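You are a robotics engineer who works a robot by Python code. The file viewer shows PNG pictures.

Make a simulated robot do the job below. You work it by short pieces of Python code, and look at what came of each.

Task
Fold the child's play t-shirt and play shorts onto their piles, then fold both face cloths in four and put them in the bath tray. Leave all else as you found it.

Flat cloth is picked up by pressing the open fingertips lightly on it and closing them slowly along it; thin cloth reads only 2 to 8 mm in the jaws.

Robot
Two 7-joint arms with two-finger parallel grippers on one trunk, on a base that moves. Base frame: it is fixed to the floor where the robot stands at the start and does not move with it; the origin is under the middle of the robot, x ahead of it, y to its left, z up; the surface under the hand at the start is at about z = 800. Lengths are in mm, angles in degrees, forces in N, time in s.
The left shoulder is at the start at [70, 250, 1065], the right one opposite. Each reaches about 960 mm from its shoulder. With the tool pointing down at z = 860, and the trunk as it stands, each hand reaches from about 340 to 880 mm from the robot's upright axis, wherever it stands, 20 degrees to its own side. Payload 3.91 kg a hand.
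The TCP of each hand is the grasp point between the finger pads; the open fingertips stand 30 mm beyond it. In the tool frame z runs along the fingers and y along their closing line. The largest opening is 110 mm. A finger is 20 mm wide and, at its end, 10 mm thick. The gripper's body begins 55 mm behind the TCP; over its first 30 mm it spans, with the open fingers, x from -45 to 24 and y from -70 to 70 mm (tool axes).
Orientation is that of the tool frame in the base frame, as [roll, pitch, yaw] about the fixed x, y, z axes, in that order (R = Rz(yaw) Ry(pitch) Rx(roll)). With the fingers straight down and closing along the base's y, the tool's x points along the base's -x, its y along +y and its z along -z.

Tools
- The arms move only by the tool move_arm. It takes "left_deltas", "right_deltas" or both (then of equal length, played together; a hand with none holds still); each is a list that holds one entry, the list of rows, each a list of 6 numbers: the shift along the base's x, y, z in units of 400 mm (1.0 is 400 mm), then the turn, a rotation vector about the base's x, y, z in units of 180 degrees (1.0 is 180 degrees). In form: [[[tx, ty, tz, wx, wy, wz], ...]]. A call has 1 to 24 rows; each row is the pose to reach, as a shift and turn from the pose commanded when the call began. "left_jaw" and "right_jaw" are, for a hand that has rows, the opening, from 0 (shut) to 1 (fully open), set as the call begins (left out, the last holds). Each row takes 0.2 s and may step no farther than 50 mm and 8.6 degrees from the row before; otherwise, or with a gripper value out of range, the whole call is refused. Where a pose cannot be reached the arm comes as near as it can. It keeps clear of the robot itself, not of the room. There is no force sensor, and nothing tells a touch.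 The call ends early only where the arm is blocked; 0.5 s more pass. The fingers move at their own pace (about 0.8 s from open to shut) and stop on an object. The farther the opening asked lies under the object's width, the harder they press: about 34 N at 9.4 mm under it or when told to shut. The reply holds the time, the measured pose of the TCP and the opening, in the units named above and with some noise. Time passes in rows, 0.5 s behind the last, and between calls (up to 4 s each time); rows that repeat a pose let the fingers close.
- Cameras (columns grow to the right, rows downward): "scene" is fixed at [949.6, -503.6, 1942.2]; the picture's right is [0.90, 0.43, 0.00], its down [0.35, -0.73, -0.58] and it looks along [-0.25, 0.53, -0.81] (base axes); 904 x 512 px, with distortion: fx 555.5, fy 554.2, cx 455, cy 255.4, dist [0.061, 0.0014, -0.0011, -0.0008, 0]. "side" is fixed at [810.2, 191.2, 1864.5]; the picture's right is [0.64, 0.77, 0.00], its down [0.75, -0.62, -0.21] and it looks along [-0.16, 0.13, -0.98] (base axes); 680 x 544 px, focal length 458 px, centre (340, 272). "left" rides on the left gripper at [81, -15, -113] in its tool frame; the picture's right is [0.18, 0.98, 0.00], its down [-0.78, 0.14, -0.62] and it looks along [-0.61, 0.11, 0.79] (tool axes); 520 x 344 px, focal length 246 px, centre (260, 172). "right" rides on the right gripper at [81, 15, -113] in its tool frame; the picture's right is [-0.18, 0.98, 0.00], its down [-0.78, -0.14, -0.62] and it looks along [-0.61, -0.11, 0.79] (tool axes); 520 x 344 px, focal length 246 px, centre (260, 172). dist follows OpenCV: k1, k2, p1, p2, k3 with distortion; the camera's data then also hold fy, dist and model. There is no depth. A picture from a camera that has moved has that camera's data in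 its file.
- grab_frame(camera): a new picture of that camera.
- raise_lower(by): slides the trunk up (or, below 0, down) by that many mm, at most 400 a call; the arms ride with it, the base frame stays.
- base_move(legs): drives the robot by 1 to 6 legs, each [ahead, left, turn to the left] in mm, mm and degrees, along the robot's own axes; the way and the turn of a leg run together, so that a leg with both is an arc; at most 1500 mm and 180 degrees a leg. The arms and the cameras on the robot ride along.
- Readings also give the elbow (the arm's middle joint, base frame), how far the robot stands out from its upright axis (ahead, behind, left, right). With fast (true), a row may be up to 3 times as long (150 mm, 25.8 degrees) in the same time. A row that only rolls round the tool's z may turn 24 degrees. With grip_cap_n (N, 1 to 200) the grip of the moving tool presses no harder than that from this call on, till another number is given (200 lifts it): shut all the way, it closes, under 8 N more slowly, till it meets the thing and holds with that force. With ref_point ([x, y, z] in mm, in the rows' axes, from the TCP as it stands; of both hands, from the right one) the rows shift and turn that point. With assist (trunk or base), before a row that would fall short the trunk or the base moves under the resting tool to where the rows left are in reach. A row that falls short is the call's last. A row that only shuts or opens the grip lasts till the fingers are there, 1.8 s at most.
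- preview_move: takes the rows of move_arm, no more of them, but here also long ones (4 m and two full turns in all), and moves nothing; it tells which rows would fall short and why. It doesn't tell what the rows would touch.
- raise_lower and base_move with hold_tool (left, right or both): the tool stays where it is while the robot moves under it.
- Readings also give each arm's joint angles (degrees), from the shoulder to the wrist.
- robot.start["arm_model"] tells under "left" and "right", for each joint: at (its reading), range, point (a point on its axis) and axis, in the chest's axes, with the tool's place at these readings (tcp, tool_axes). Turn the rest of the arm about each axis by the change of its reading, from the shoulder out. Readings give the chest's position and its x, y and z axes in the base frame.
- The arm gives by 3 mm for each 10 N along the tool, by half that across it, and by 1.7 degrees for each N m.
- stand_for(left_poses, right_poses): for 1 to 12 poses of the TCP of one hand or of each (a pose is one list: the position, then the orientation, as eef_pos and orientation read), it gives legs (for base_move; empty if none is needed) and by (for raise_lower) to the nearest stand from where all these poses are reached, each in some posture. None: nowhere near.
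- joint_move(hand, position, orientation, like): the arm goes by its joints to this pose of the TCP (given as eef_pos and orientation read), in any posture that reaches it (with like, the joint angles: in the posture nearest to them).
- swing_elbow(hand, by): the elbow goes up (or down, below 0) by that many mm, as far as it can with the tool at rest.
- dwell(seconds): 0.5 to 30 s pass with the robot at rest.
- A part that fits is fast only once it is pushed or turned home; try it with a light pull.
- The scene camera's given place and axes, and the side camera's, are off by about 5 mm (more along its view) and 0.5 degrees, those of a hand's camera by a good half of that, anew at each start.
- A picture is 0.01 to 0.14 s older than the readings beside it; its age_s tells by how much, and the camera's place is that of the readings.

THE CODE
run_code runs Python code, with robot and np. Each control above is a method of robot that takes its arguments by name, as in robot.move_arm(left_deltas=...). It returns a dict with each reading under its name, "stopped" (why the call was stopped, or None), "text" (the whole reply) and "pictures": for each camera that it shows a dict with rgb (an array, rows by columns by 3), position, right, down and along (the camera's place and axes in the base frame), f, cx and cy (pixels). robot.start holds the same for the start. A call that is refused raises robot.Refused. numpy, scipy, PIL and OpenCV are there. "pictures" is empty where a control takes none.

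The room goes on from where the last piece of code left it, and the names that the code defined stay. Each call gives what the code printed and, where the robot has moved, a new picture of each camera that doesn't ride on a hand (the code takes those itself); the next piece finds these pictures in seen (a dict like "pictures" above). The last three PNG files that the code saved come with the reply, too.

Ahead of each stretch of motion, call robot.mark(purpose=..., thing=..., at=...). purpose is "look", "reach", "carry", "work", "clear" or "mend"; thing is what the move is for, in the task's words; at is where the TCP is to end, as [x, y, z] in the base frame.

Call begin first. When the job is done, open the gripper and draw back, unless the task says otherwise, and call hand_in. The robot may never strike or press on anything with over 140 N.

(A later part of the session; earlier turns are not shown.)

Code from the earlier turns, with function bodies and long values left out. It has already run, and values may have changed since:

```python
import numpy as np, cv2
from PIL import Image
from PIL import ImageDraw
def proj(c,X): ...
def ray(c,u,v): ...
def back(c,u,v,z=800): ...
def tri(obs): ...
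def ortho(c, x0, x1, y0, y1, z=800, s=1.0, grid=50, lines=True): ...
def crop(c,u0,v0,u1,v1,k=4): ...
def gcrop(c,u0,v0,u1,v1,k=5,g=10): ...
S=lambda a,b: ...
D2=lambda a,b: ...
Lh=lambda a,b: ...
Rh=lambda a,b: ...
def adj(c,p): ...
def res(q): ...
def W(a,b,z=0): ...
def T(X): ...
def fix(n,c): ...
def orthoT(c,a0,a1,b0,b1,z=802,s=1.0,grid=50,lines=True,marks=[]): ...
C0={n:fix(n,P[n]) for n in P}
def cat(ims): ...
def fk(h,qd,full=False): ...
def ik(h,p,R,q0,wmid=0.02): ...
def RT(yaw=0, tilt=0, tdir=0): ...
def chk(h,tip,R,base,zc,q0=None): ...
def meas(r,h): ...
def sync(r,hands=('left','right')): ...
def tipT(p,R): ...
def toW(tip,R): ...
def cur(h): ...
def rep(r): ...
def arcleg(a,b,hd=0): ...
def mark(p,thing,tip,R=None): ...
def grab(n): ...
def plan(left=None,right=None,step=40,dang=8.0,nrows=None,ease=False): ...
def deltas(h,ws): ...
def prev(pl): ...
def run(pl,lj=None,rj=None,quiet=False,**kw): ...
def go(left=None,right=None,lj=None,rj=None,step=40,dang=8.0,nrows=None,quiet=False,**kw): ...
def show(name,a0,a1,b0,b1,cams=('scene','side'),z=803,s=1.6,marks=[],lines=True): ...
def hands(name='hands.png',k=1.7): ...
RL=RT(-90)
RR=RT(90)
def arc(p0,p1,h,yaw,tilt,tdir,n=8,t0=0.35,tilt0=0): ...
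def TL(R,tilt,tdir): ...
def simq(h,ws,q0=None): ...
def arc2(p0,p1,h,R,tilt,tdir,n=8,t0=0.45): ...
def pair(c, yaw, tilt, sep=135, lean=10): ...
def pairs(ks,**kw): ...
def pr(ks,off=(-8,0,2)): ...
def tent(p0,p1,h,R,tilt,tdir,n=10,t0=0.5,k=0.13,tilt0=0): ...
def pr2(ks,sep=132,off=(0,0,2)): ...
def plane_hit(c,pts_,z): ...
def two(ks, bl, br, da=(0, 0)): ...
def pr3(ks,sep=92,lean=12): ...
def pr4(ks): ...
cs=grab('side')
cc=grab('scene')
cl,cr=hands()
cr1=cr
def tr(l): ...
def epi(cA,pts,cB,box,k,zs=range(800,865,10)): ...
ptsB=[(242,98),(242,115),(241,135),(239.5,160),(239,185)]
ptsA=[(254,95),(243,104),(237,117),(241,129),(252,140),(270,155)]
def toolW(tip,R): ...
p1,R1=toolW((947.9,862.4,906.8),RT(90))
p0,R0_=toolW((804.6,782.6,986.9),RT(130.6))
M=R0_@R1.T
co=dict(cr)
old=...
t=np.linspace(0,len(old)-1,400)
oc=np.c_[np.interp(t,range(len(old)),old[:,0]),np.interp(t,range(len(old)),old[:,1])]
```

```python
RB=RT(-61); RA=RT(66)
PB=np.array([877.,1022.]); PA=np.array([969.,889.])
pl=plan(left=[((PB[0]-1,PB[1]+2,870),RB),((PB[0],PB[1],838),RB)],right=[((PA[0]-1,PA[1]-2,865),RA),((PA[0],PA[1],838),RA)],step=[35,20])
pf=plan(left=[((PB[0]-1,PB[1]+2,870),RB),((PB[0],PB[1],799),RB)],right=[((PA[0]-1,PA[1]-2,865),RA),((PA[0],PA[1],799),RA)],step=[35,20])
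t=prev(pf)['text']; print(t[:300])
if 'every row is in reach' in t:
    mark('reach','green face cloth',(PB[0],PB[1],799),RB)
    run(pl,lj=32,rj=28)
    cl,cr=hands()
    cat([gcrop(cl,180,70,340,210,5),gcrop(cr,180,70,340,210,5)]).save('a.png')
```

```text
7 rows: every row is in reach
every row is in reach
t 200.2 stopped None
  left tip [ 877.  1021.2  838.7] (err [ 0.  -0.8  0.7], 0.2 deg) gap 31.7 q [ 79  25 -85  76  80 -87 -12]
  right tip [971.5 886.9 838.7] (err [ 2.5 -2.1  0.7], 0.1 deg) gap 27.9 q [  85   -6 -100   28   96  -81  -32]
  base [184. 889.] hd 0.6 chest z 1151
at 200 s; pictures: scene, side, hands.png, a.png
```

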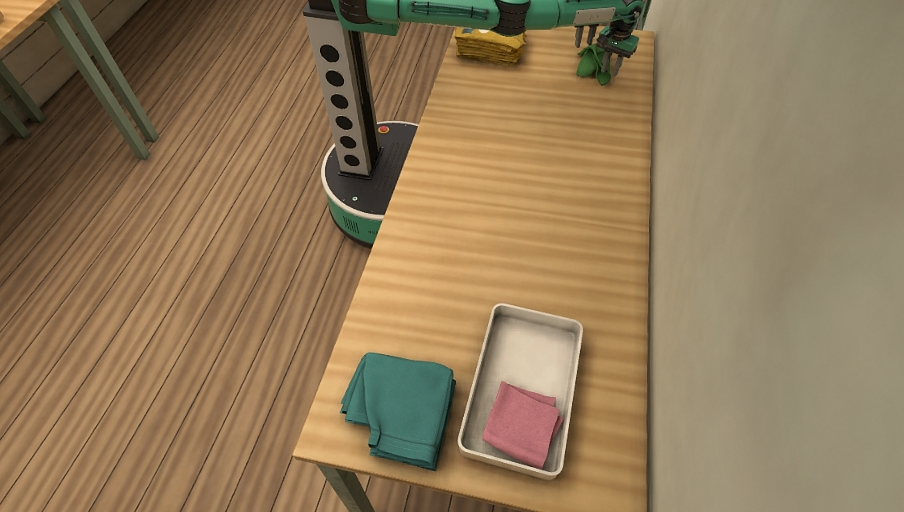

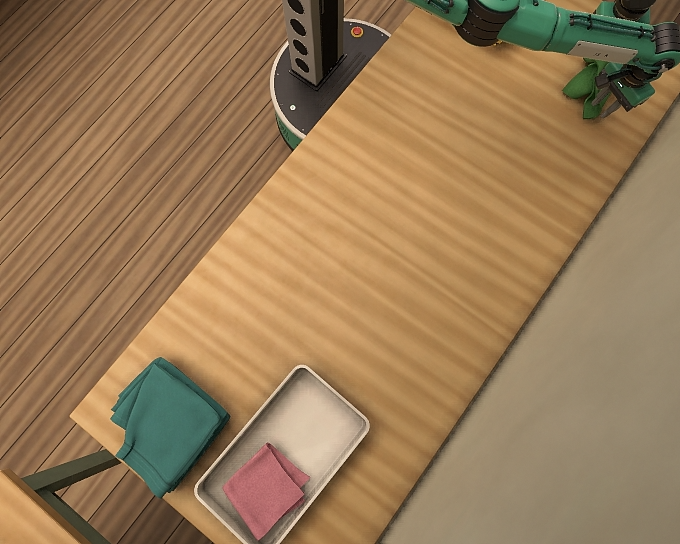

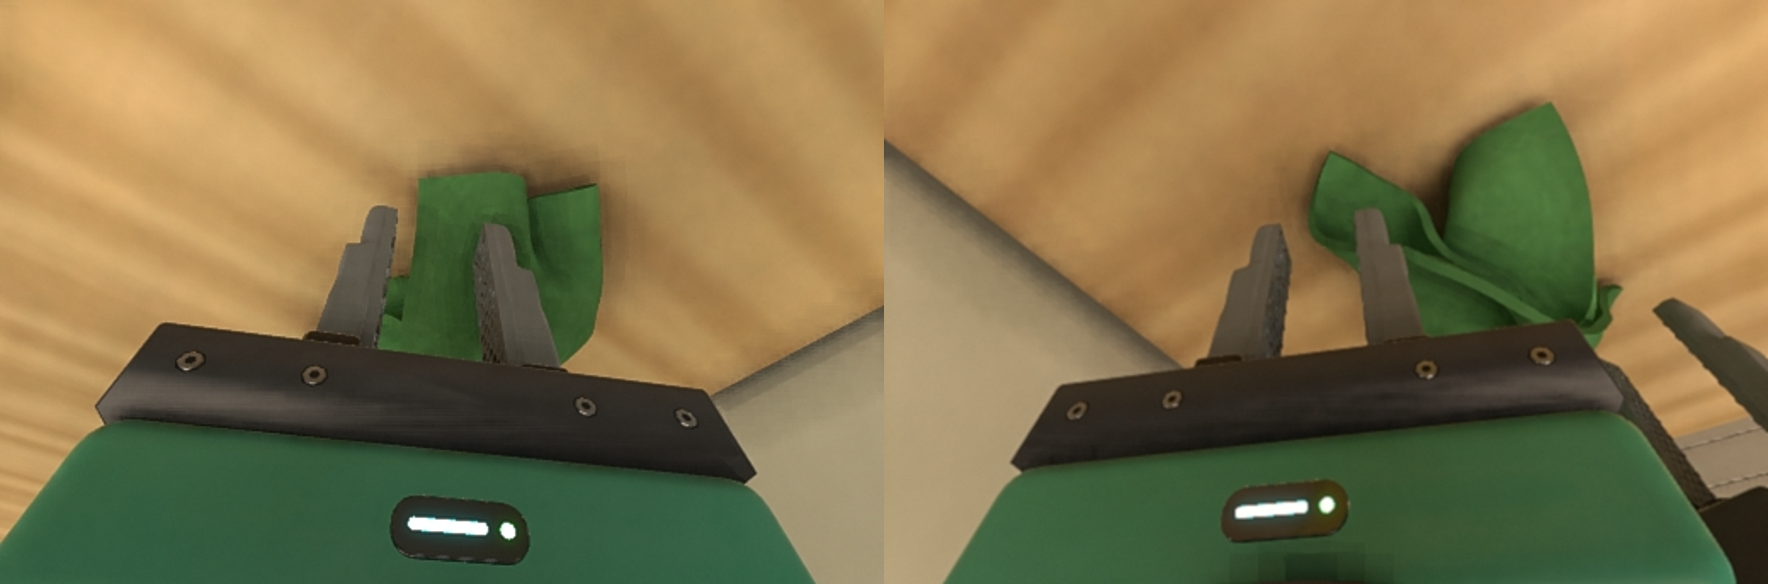

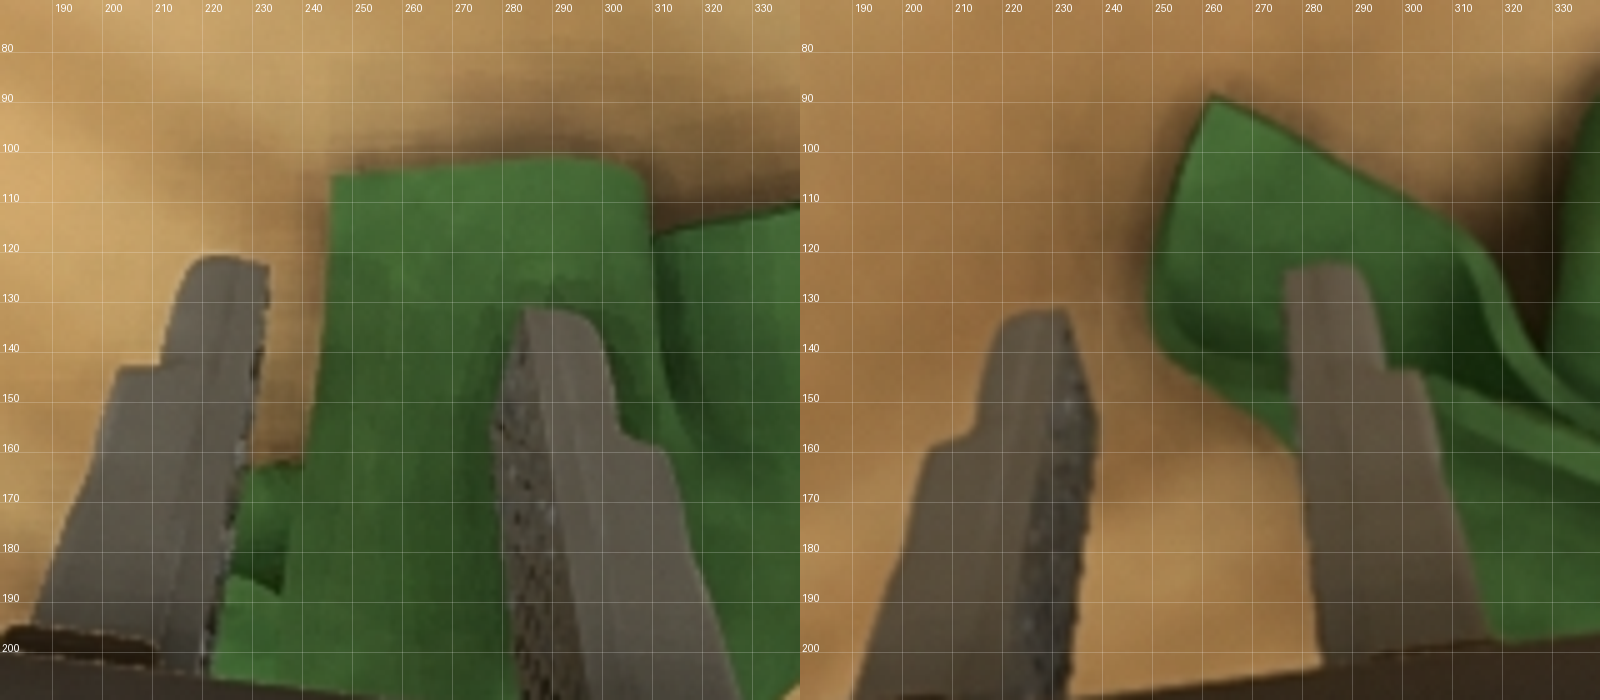

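```python
def foot(c,P,R,op,box,k=6,z=803):
    u0,v0,u1,v1=box
    im=Image.fromarray(c['rgb'][v0:v1,u0:u1]).resize(((u1-u0)*k,(v1-v0)*k),Image.BICUBIC); d=ImageDraw.Draw(im)
    for s in(-1,1):
        pts=[np.array([P[0],P[1],z])+R[:,0]*x+R[:,1]*s*(op/2+y) for x,y in[(-10,0),(10,0),(10,10),(-10,10),(-10,0)]]
        uv=(proj(c,np.array([W(*p) for p in pts]))-[u0,v0]+.5)*k
        d.line([tuple(x) for x in uv],fill=(255,0,0),width=2)
    return im
cat([foot(cl,PB,RB,32,(200,70,340,180)),foot(cr,PA+[2,-2],RA,28,(200,70,340,180))]).save('a.png')
print(T(back(cr,262,88.5,803)),T(back(cl,245.5,105,803)), tr([(cr,262,88.5),(cr1,254,95)]))
```

```text
[958.98599399 873.46639488 803.        ] [ 864.69715559 1020.89174292  803.        ] (array([957.3, 870.9, 810. ]), [np.float64(0.9), np.float64(0.7)])
at 200 s; pictures: a.png
```

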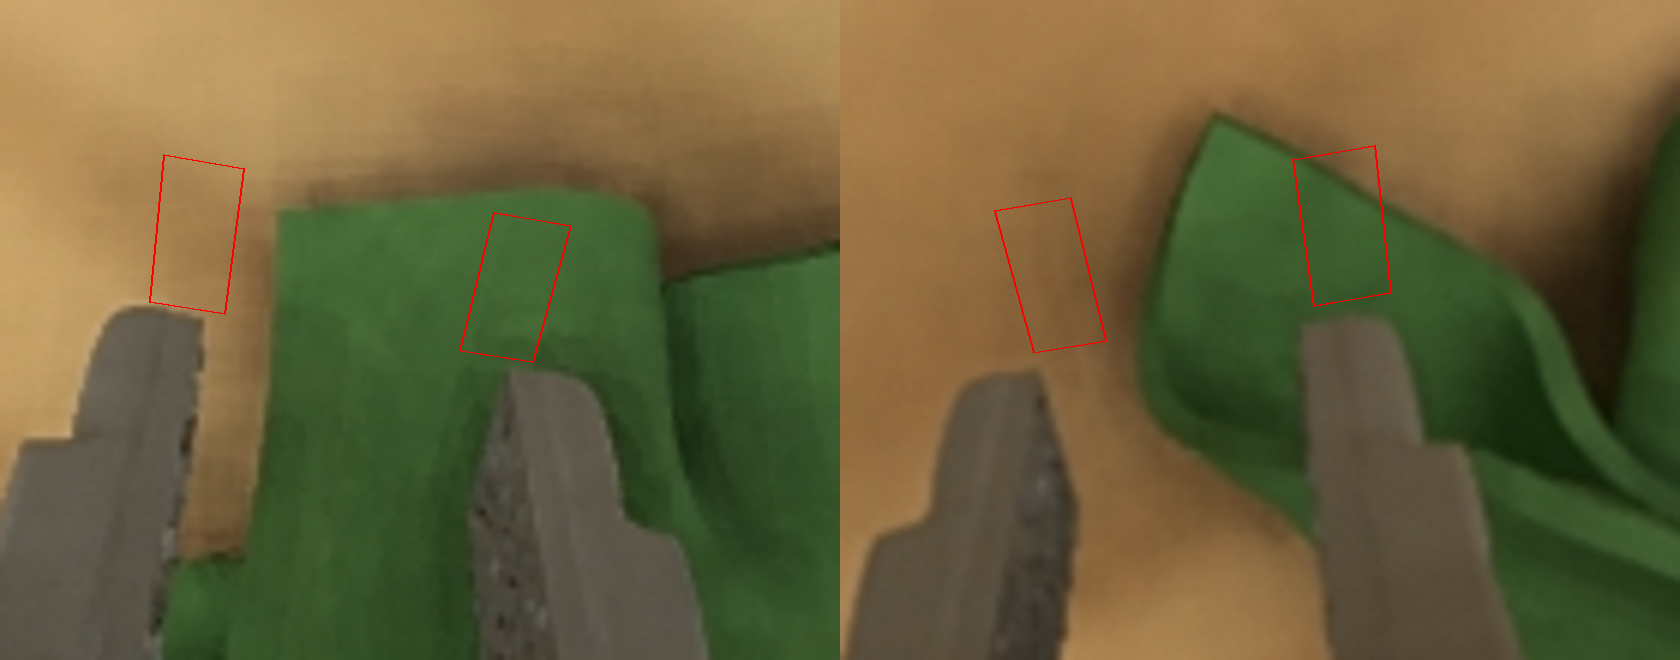

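```python
PB=np.array([876.,1016.]); PA=np.array([969.,892.])
go(left=[((PB[0],PB[1],815),RB),((PB[0],PB[1],799),RB)],right=[((PA[0],PA[1],815),RA),((PA[0],PA[1],799),RA)],step=[14,9])
cl,cr=hands()
cat([gcrop(cl,180,70,340,210,5),gcrop(cr,180,70,340,210,5)]).save('a.png')
```

```text
t 201.5 stopped None
  left tip [ 875.4 1014.3  802.2] (err [-0.6 -1.7  3.2], 0.3 deg) gap 31.8 q [ 77  24 -87  74  79 -84 -12]
  right tip [972.  891.6 804.4] (err [ 3.  -0.4  5.4], 0.3 deg) gap 27.8 q [  82  -10 -100   19   95  -79  -36]
  base [184. 889.] hd 0.6 chest z 1153
at 202 s; pictures: scene, side, hands.png, a.png
```

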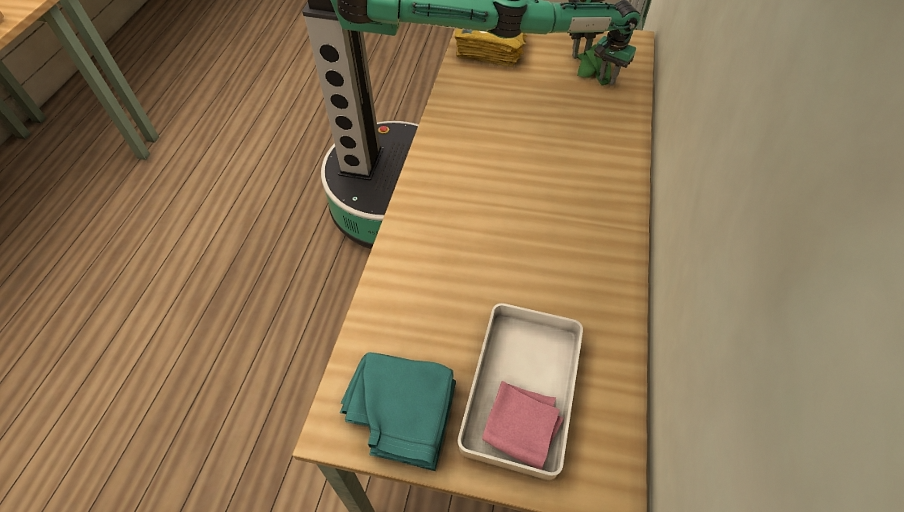

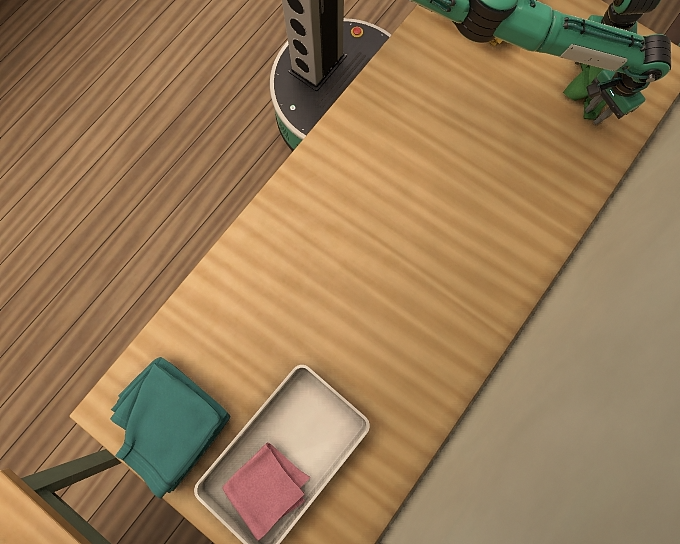

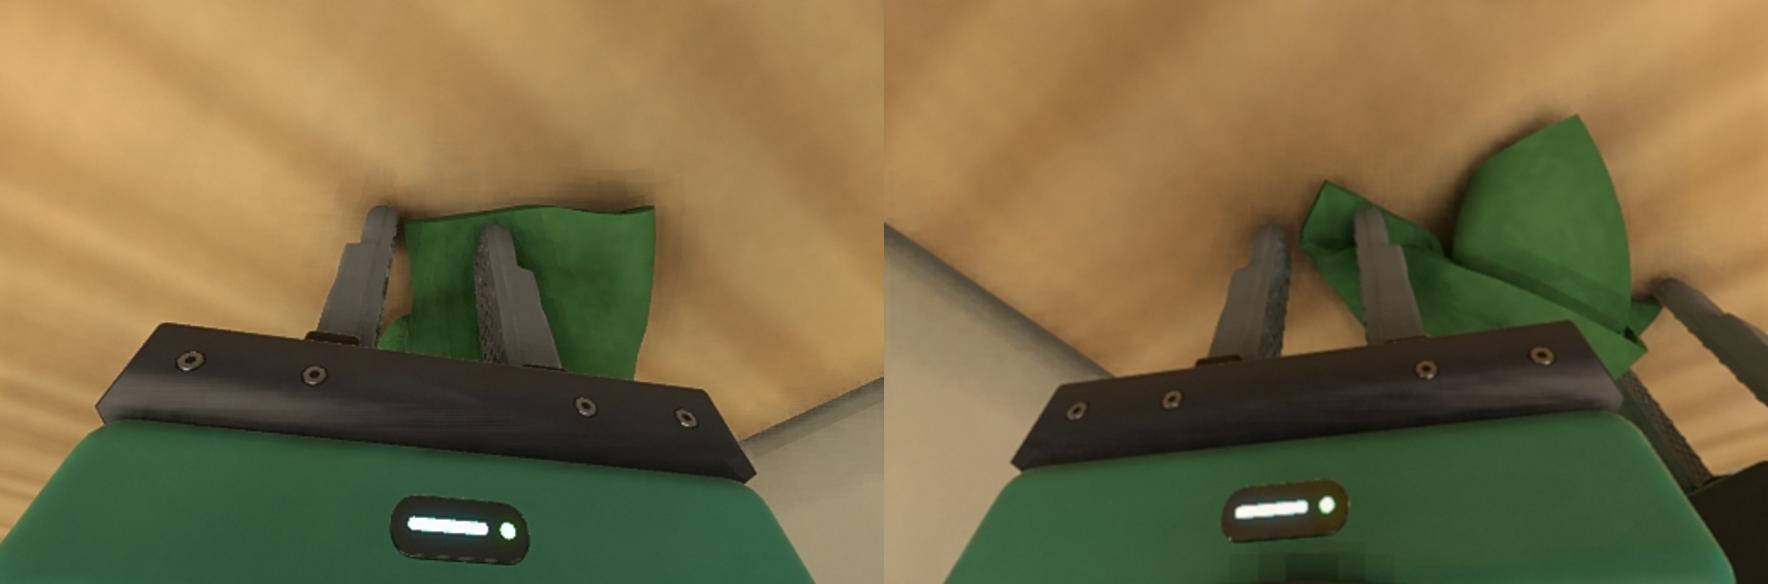

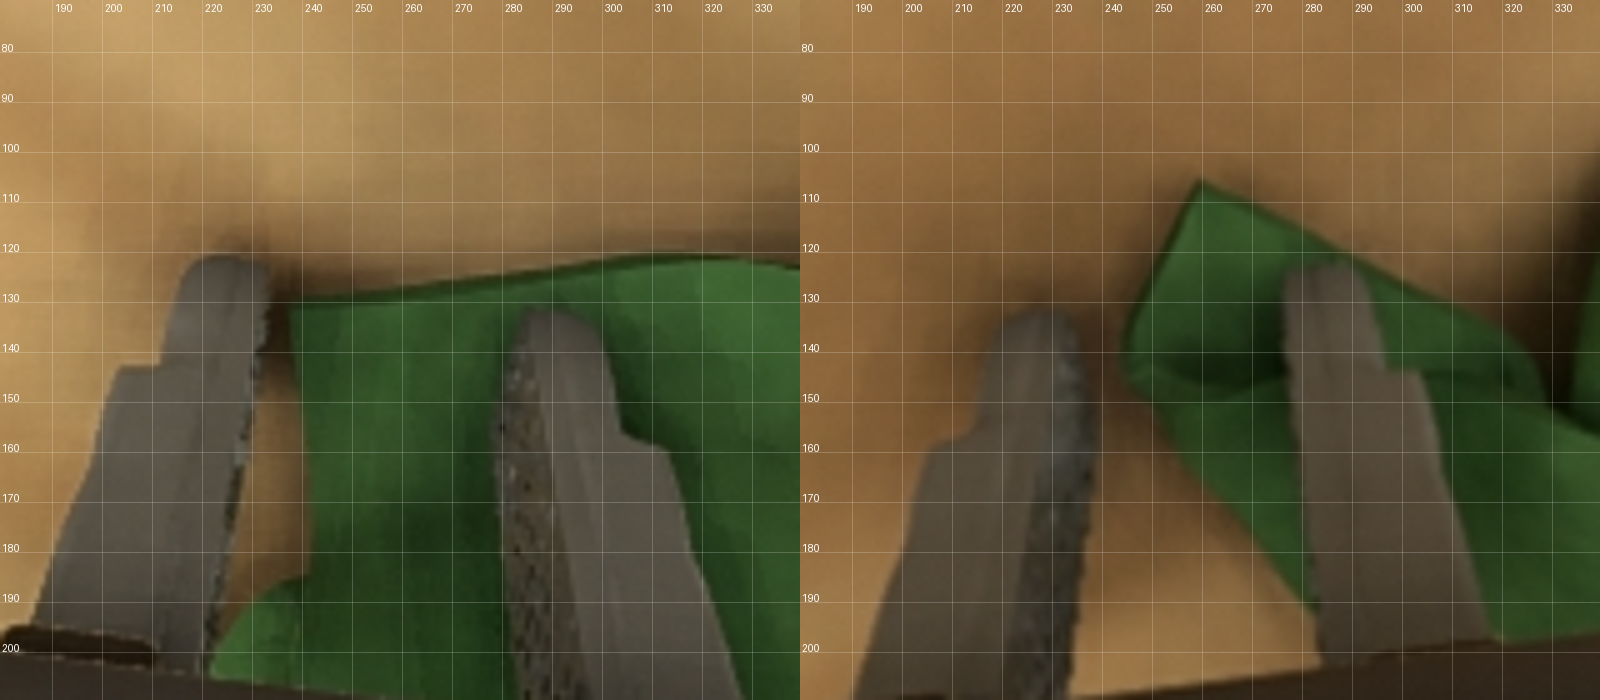

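```python
mark('work','green face cloth',(PB[0],PB[1],799),RB)
go(left=[((PB[0]+2,PB[1]+1,799),RB)],right=[((PA[0]-2,PA[1]+1,799.5),RA)],nrows=9,lj=0,rj=0,grip_cap_n=7.5)
cl,cr=hands()
cat([gcrop(cl,180,70,340,210,5),gcrop(cr,180,70,340,210,5)]).save('a.png')
```

```text
t 205.5 stopped None
  left tip [ 877.  1014.2  802.2] (err [-1.  -2.8  3.2], 0.5 deg) gap 5.2 q [ 77  24 -87  73  79 -84 -12]
  right tip [968.8 892.1 804.1] (err [ 1.8 -0.9  4.6], 0.6 deg) gap 6.8 q [  82   -8 -100   24   94  -79  -34]
  base [184. 889.] hd 0.6 chest z 1152
at 205 s; pictures: scene, side, hands.png, a.png
```

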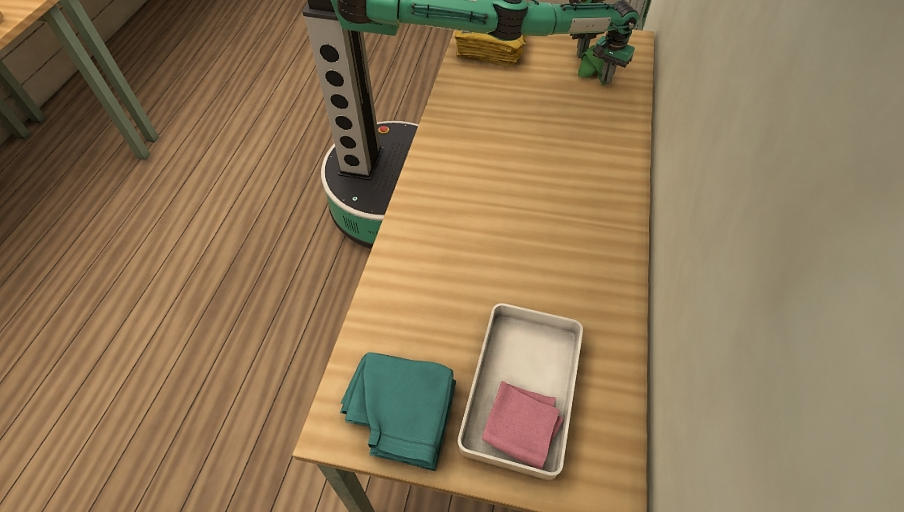

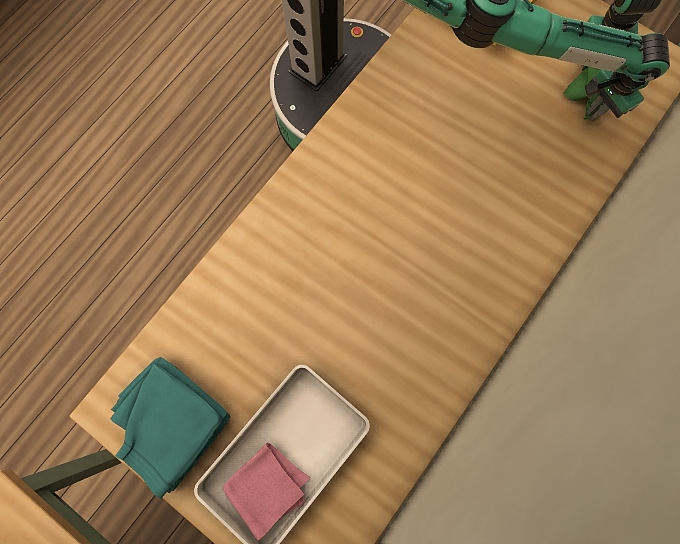

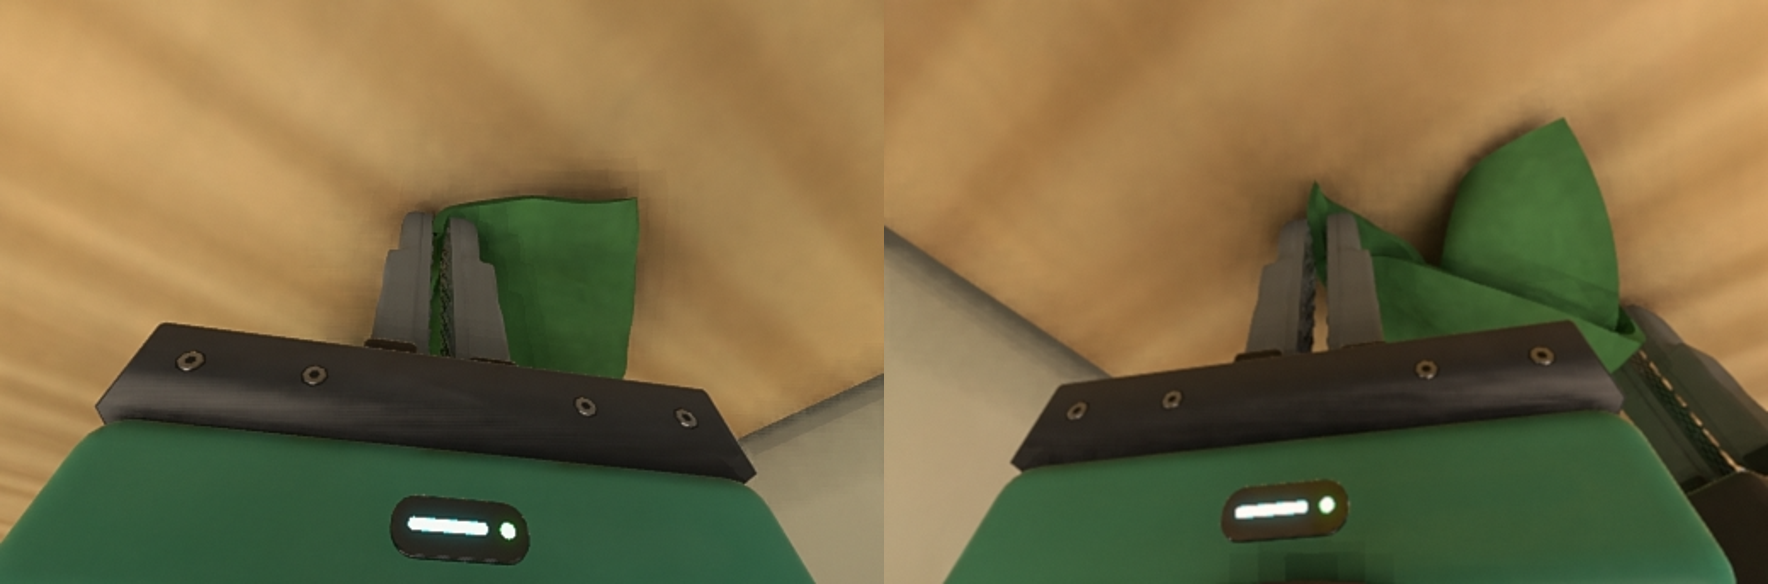

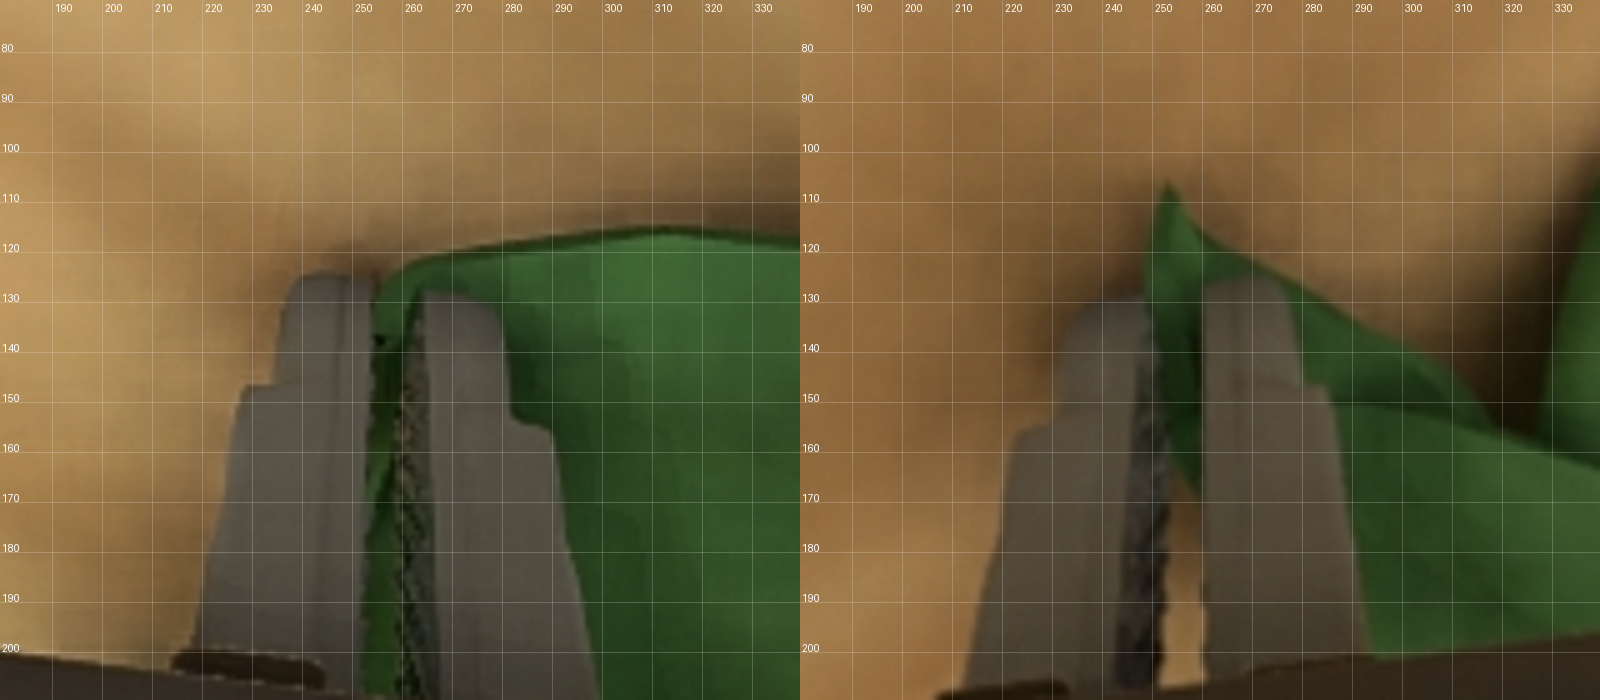

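```python
L=[((879,1019,840),RB),((888,1075,950),RT(-76)),((900,1140,1085),RL)]
Rr=[((963,893,842),RA),((935,900,950),RT(78)),((900,928,1085),RR)]
pl=plan(left=L,right=Rr,step=[20,32,36])
t=prev(pl)['text']; print(t[:300])
if 'every row is in reach' in t:
    mark('work','green face cloth',L[-1][0],RL)
    run(pl,lj=0,rj=0,grip_cap_n=30)
    cl,cr=hands()
```

```text
11 rows: every row is in reach
every row is in reach
t 208.1 stopped None
  left tip [ 898.1 1140.2 1085.5] (err [-1.9  0.2  0.5], 0.3 deg) gap 4.0 q [  98   33  -78   69   90 -106  -53]
  right tip [ 900.   926.9 1086. ] (err [-0.  -1.1  1. ], 0.5 deg) gap 5.6 q [106   0 -95  49 105 -96 -40]
  base [184. 889.] hd 0.6 chest z 1151
at 209 s; pictures: scene, side, hands.png
```

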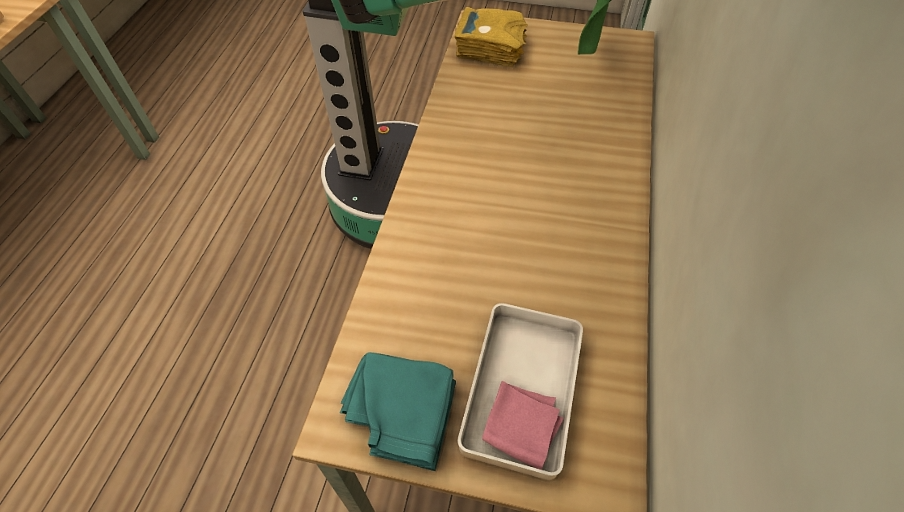

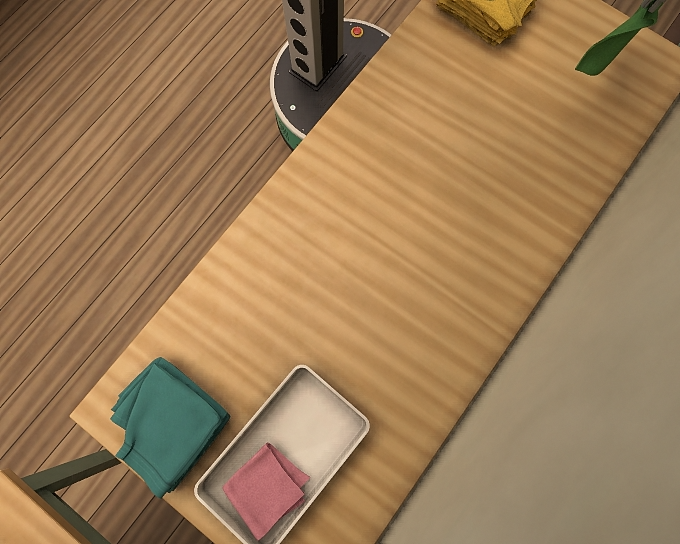

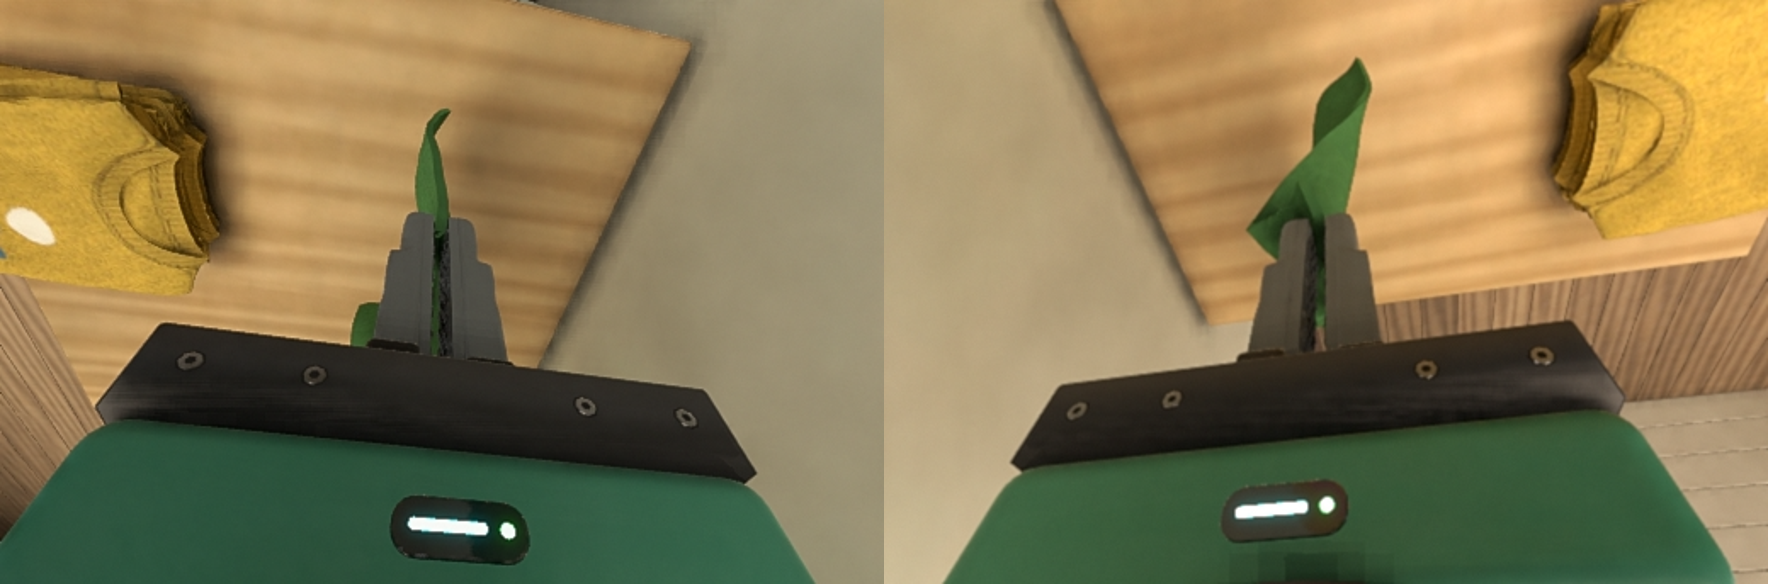

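```python
mark('carry','green face cloth',(900,240,1085),RL)
leg=arcleg(184,-8); print(leg)
r=robot.base_move(legs=[leg]); sync(r); rep(r)
cl,cr=hands()
cs=grab('side');cc=grab('scene')
```

```text
[-4.575015800331884, -896.7750806972546, -0.5999999999999996]
t 214.1 stopped None
  left tip [ 900.2  239.8 1085.1] (err [0. 0. 0.], 0.0 deg) gap 4.0 q [  98   33  -78   69   90 -106  -53]
  right tip [ 901.4   27.7 1085. ] (err [0. 0. 0.], 0.0 deg) gap 5.6 q [106   0 -95  49 105 -96 -40]
  base [189. -16.] hd 0.3 chest z 1152
at 215 s; pictures: scene, side, hands.png
```

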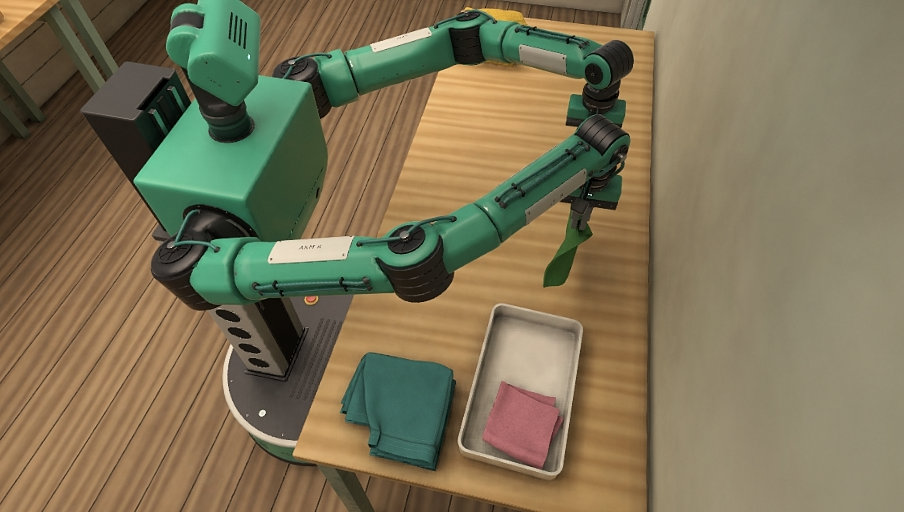

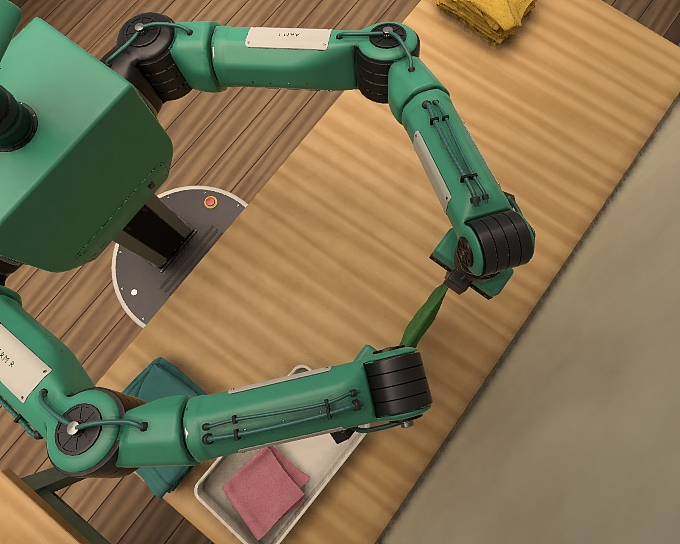

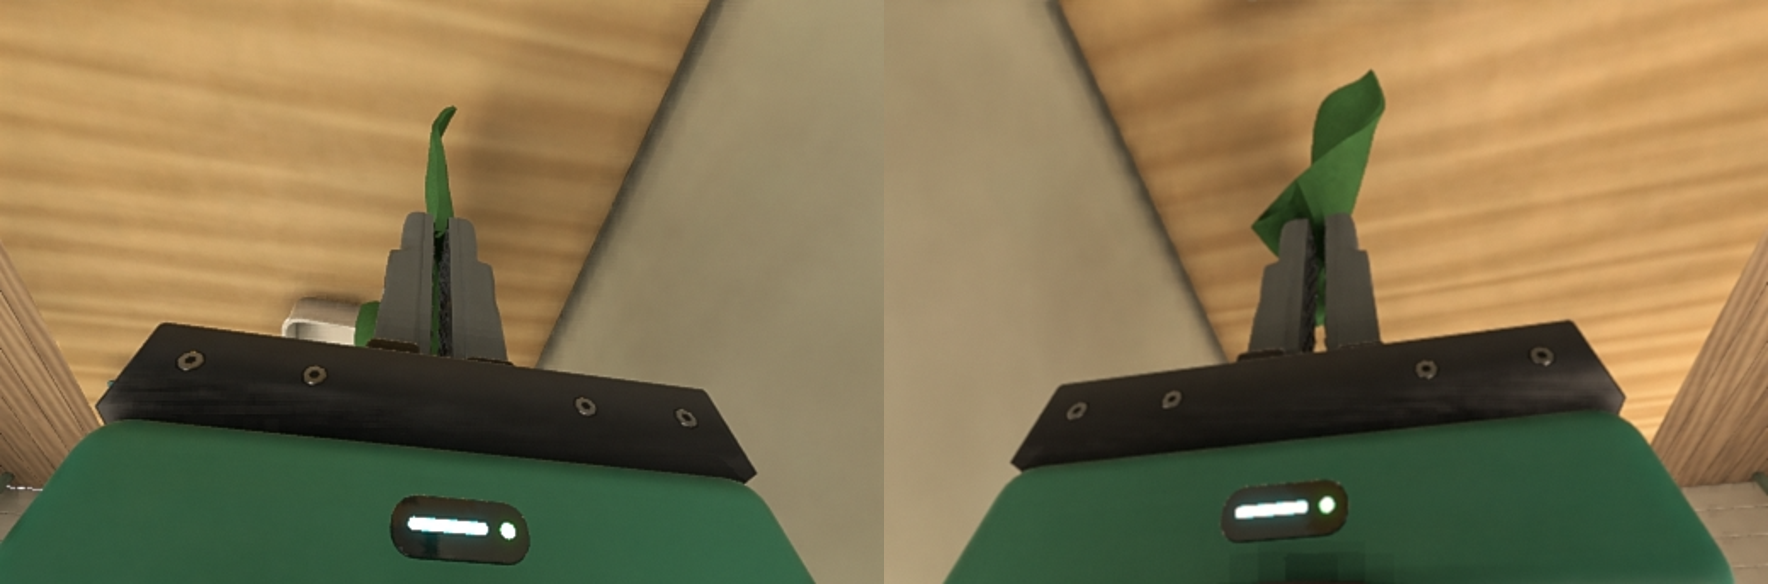

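```python
cat([gcrop(cr,190,25,320,200,5),gcrop(cc,525,185,615,300,8)]).save('a.png')
cat([gcrop(cl,190,45,320,210,5),gcrop(cs,385,265,475,360,9)]).save('b.png')
print(tr([(cr,287,41),(cc,544,286)]))
print(tr([(cr,216,134),(cc,592,234)]))
```

```text
(array([865.4,  16.5, 857.9]), [np.float64(0.6), np.float64(0.3)])
(array([ 939. ,   36.4, 1049.3]), [np.float64(3.5), np.float64(1.4)])
at 215 s; pictures: a.png, b.png
```

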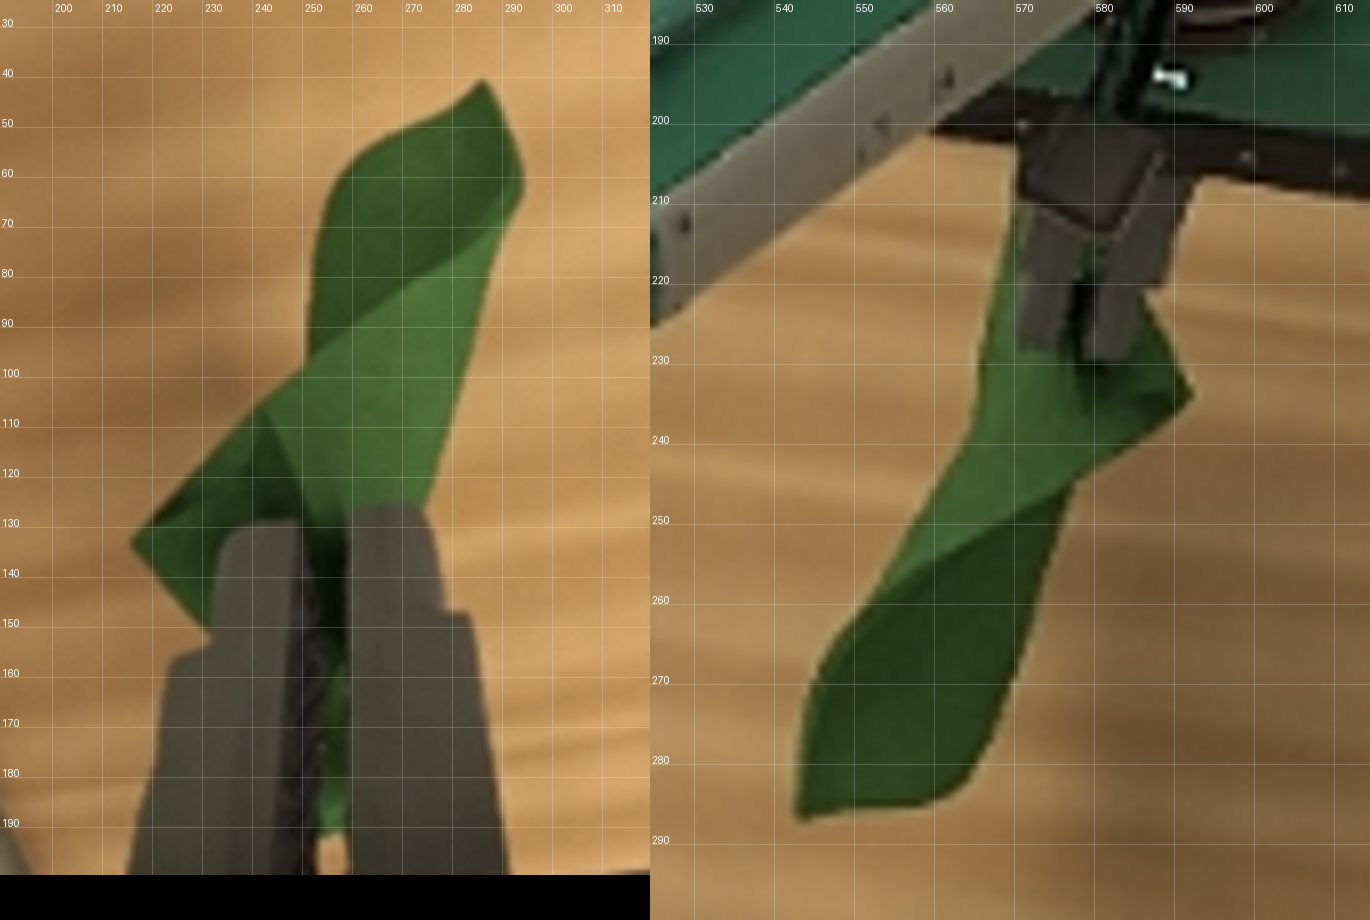

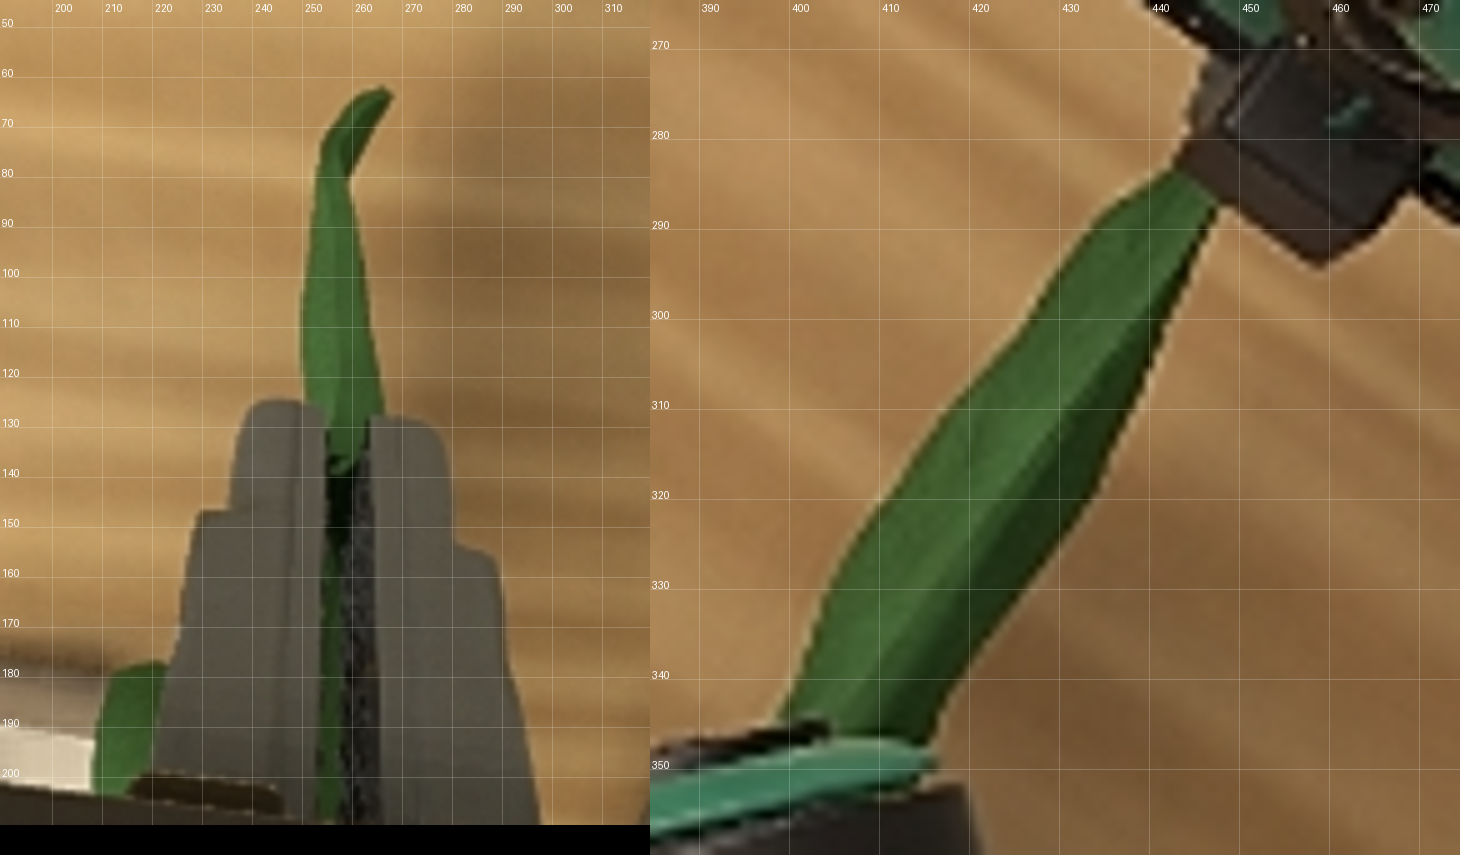

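```python
ks=[(872,0,1042,2),(802,0,985,6),(722,0,926,10),(652,0,882,12),(595,0,858,12)]
L,Rr=two(ks,278,58)
L[0]=((872,262,1042),L[0][1]); Rr[0]=((872,45,1042),Rr[0][1])
pl=plan(left=L,right=Rr,step=[28,32,32,28,22])
t=prev(pl)['text']; print(t[:300])
if 'every row is in reach' in t:
    mark('work','green face cloth',L[-1][0],L[-1][1])
    run(pl)
    cl,cr=hands()
    show('a.png',530,900,-30,360,z=803,s=2.0)
```

```text
14 rows: every row is in reach
every row is in reach
t 218.0 stopped None
  left tip [596.5 275.6 858.1] (err [ 1.5 -2.4  0.1], 0.5 deg) gap 4.0 q [ 72  72 -87 140  65 -81 -21]
  right tip [596.   58.5 858.3] (err [1.  0.5 0.3], 0.1 deg) gap 5.6 q [  98    4 -109  117   77  -75   25]
  base [189. -15.] hd 0.3 chest z 1151
at 218 s; pictures: scene, side, hands.png, a.png
```

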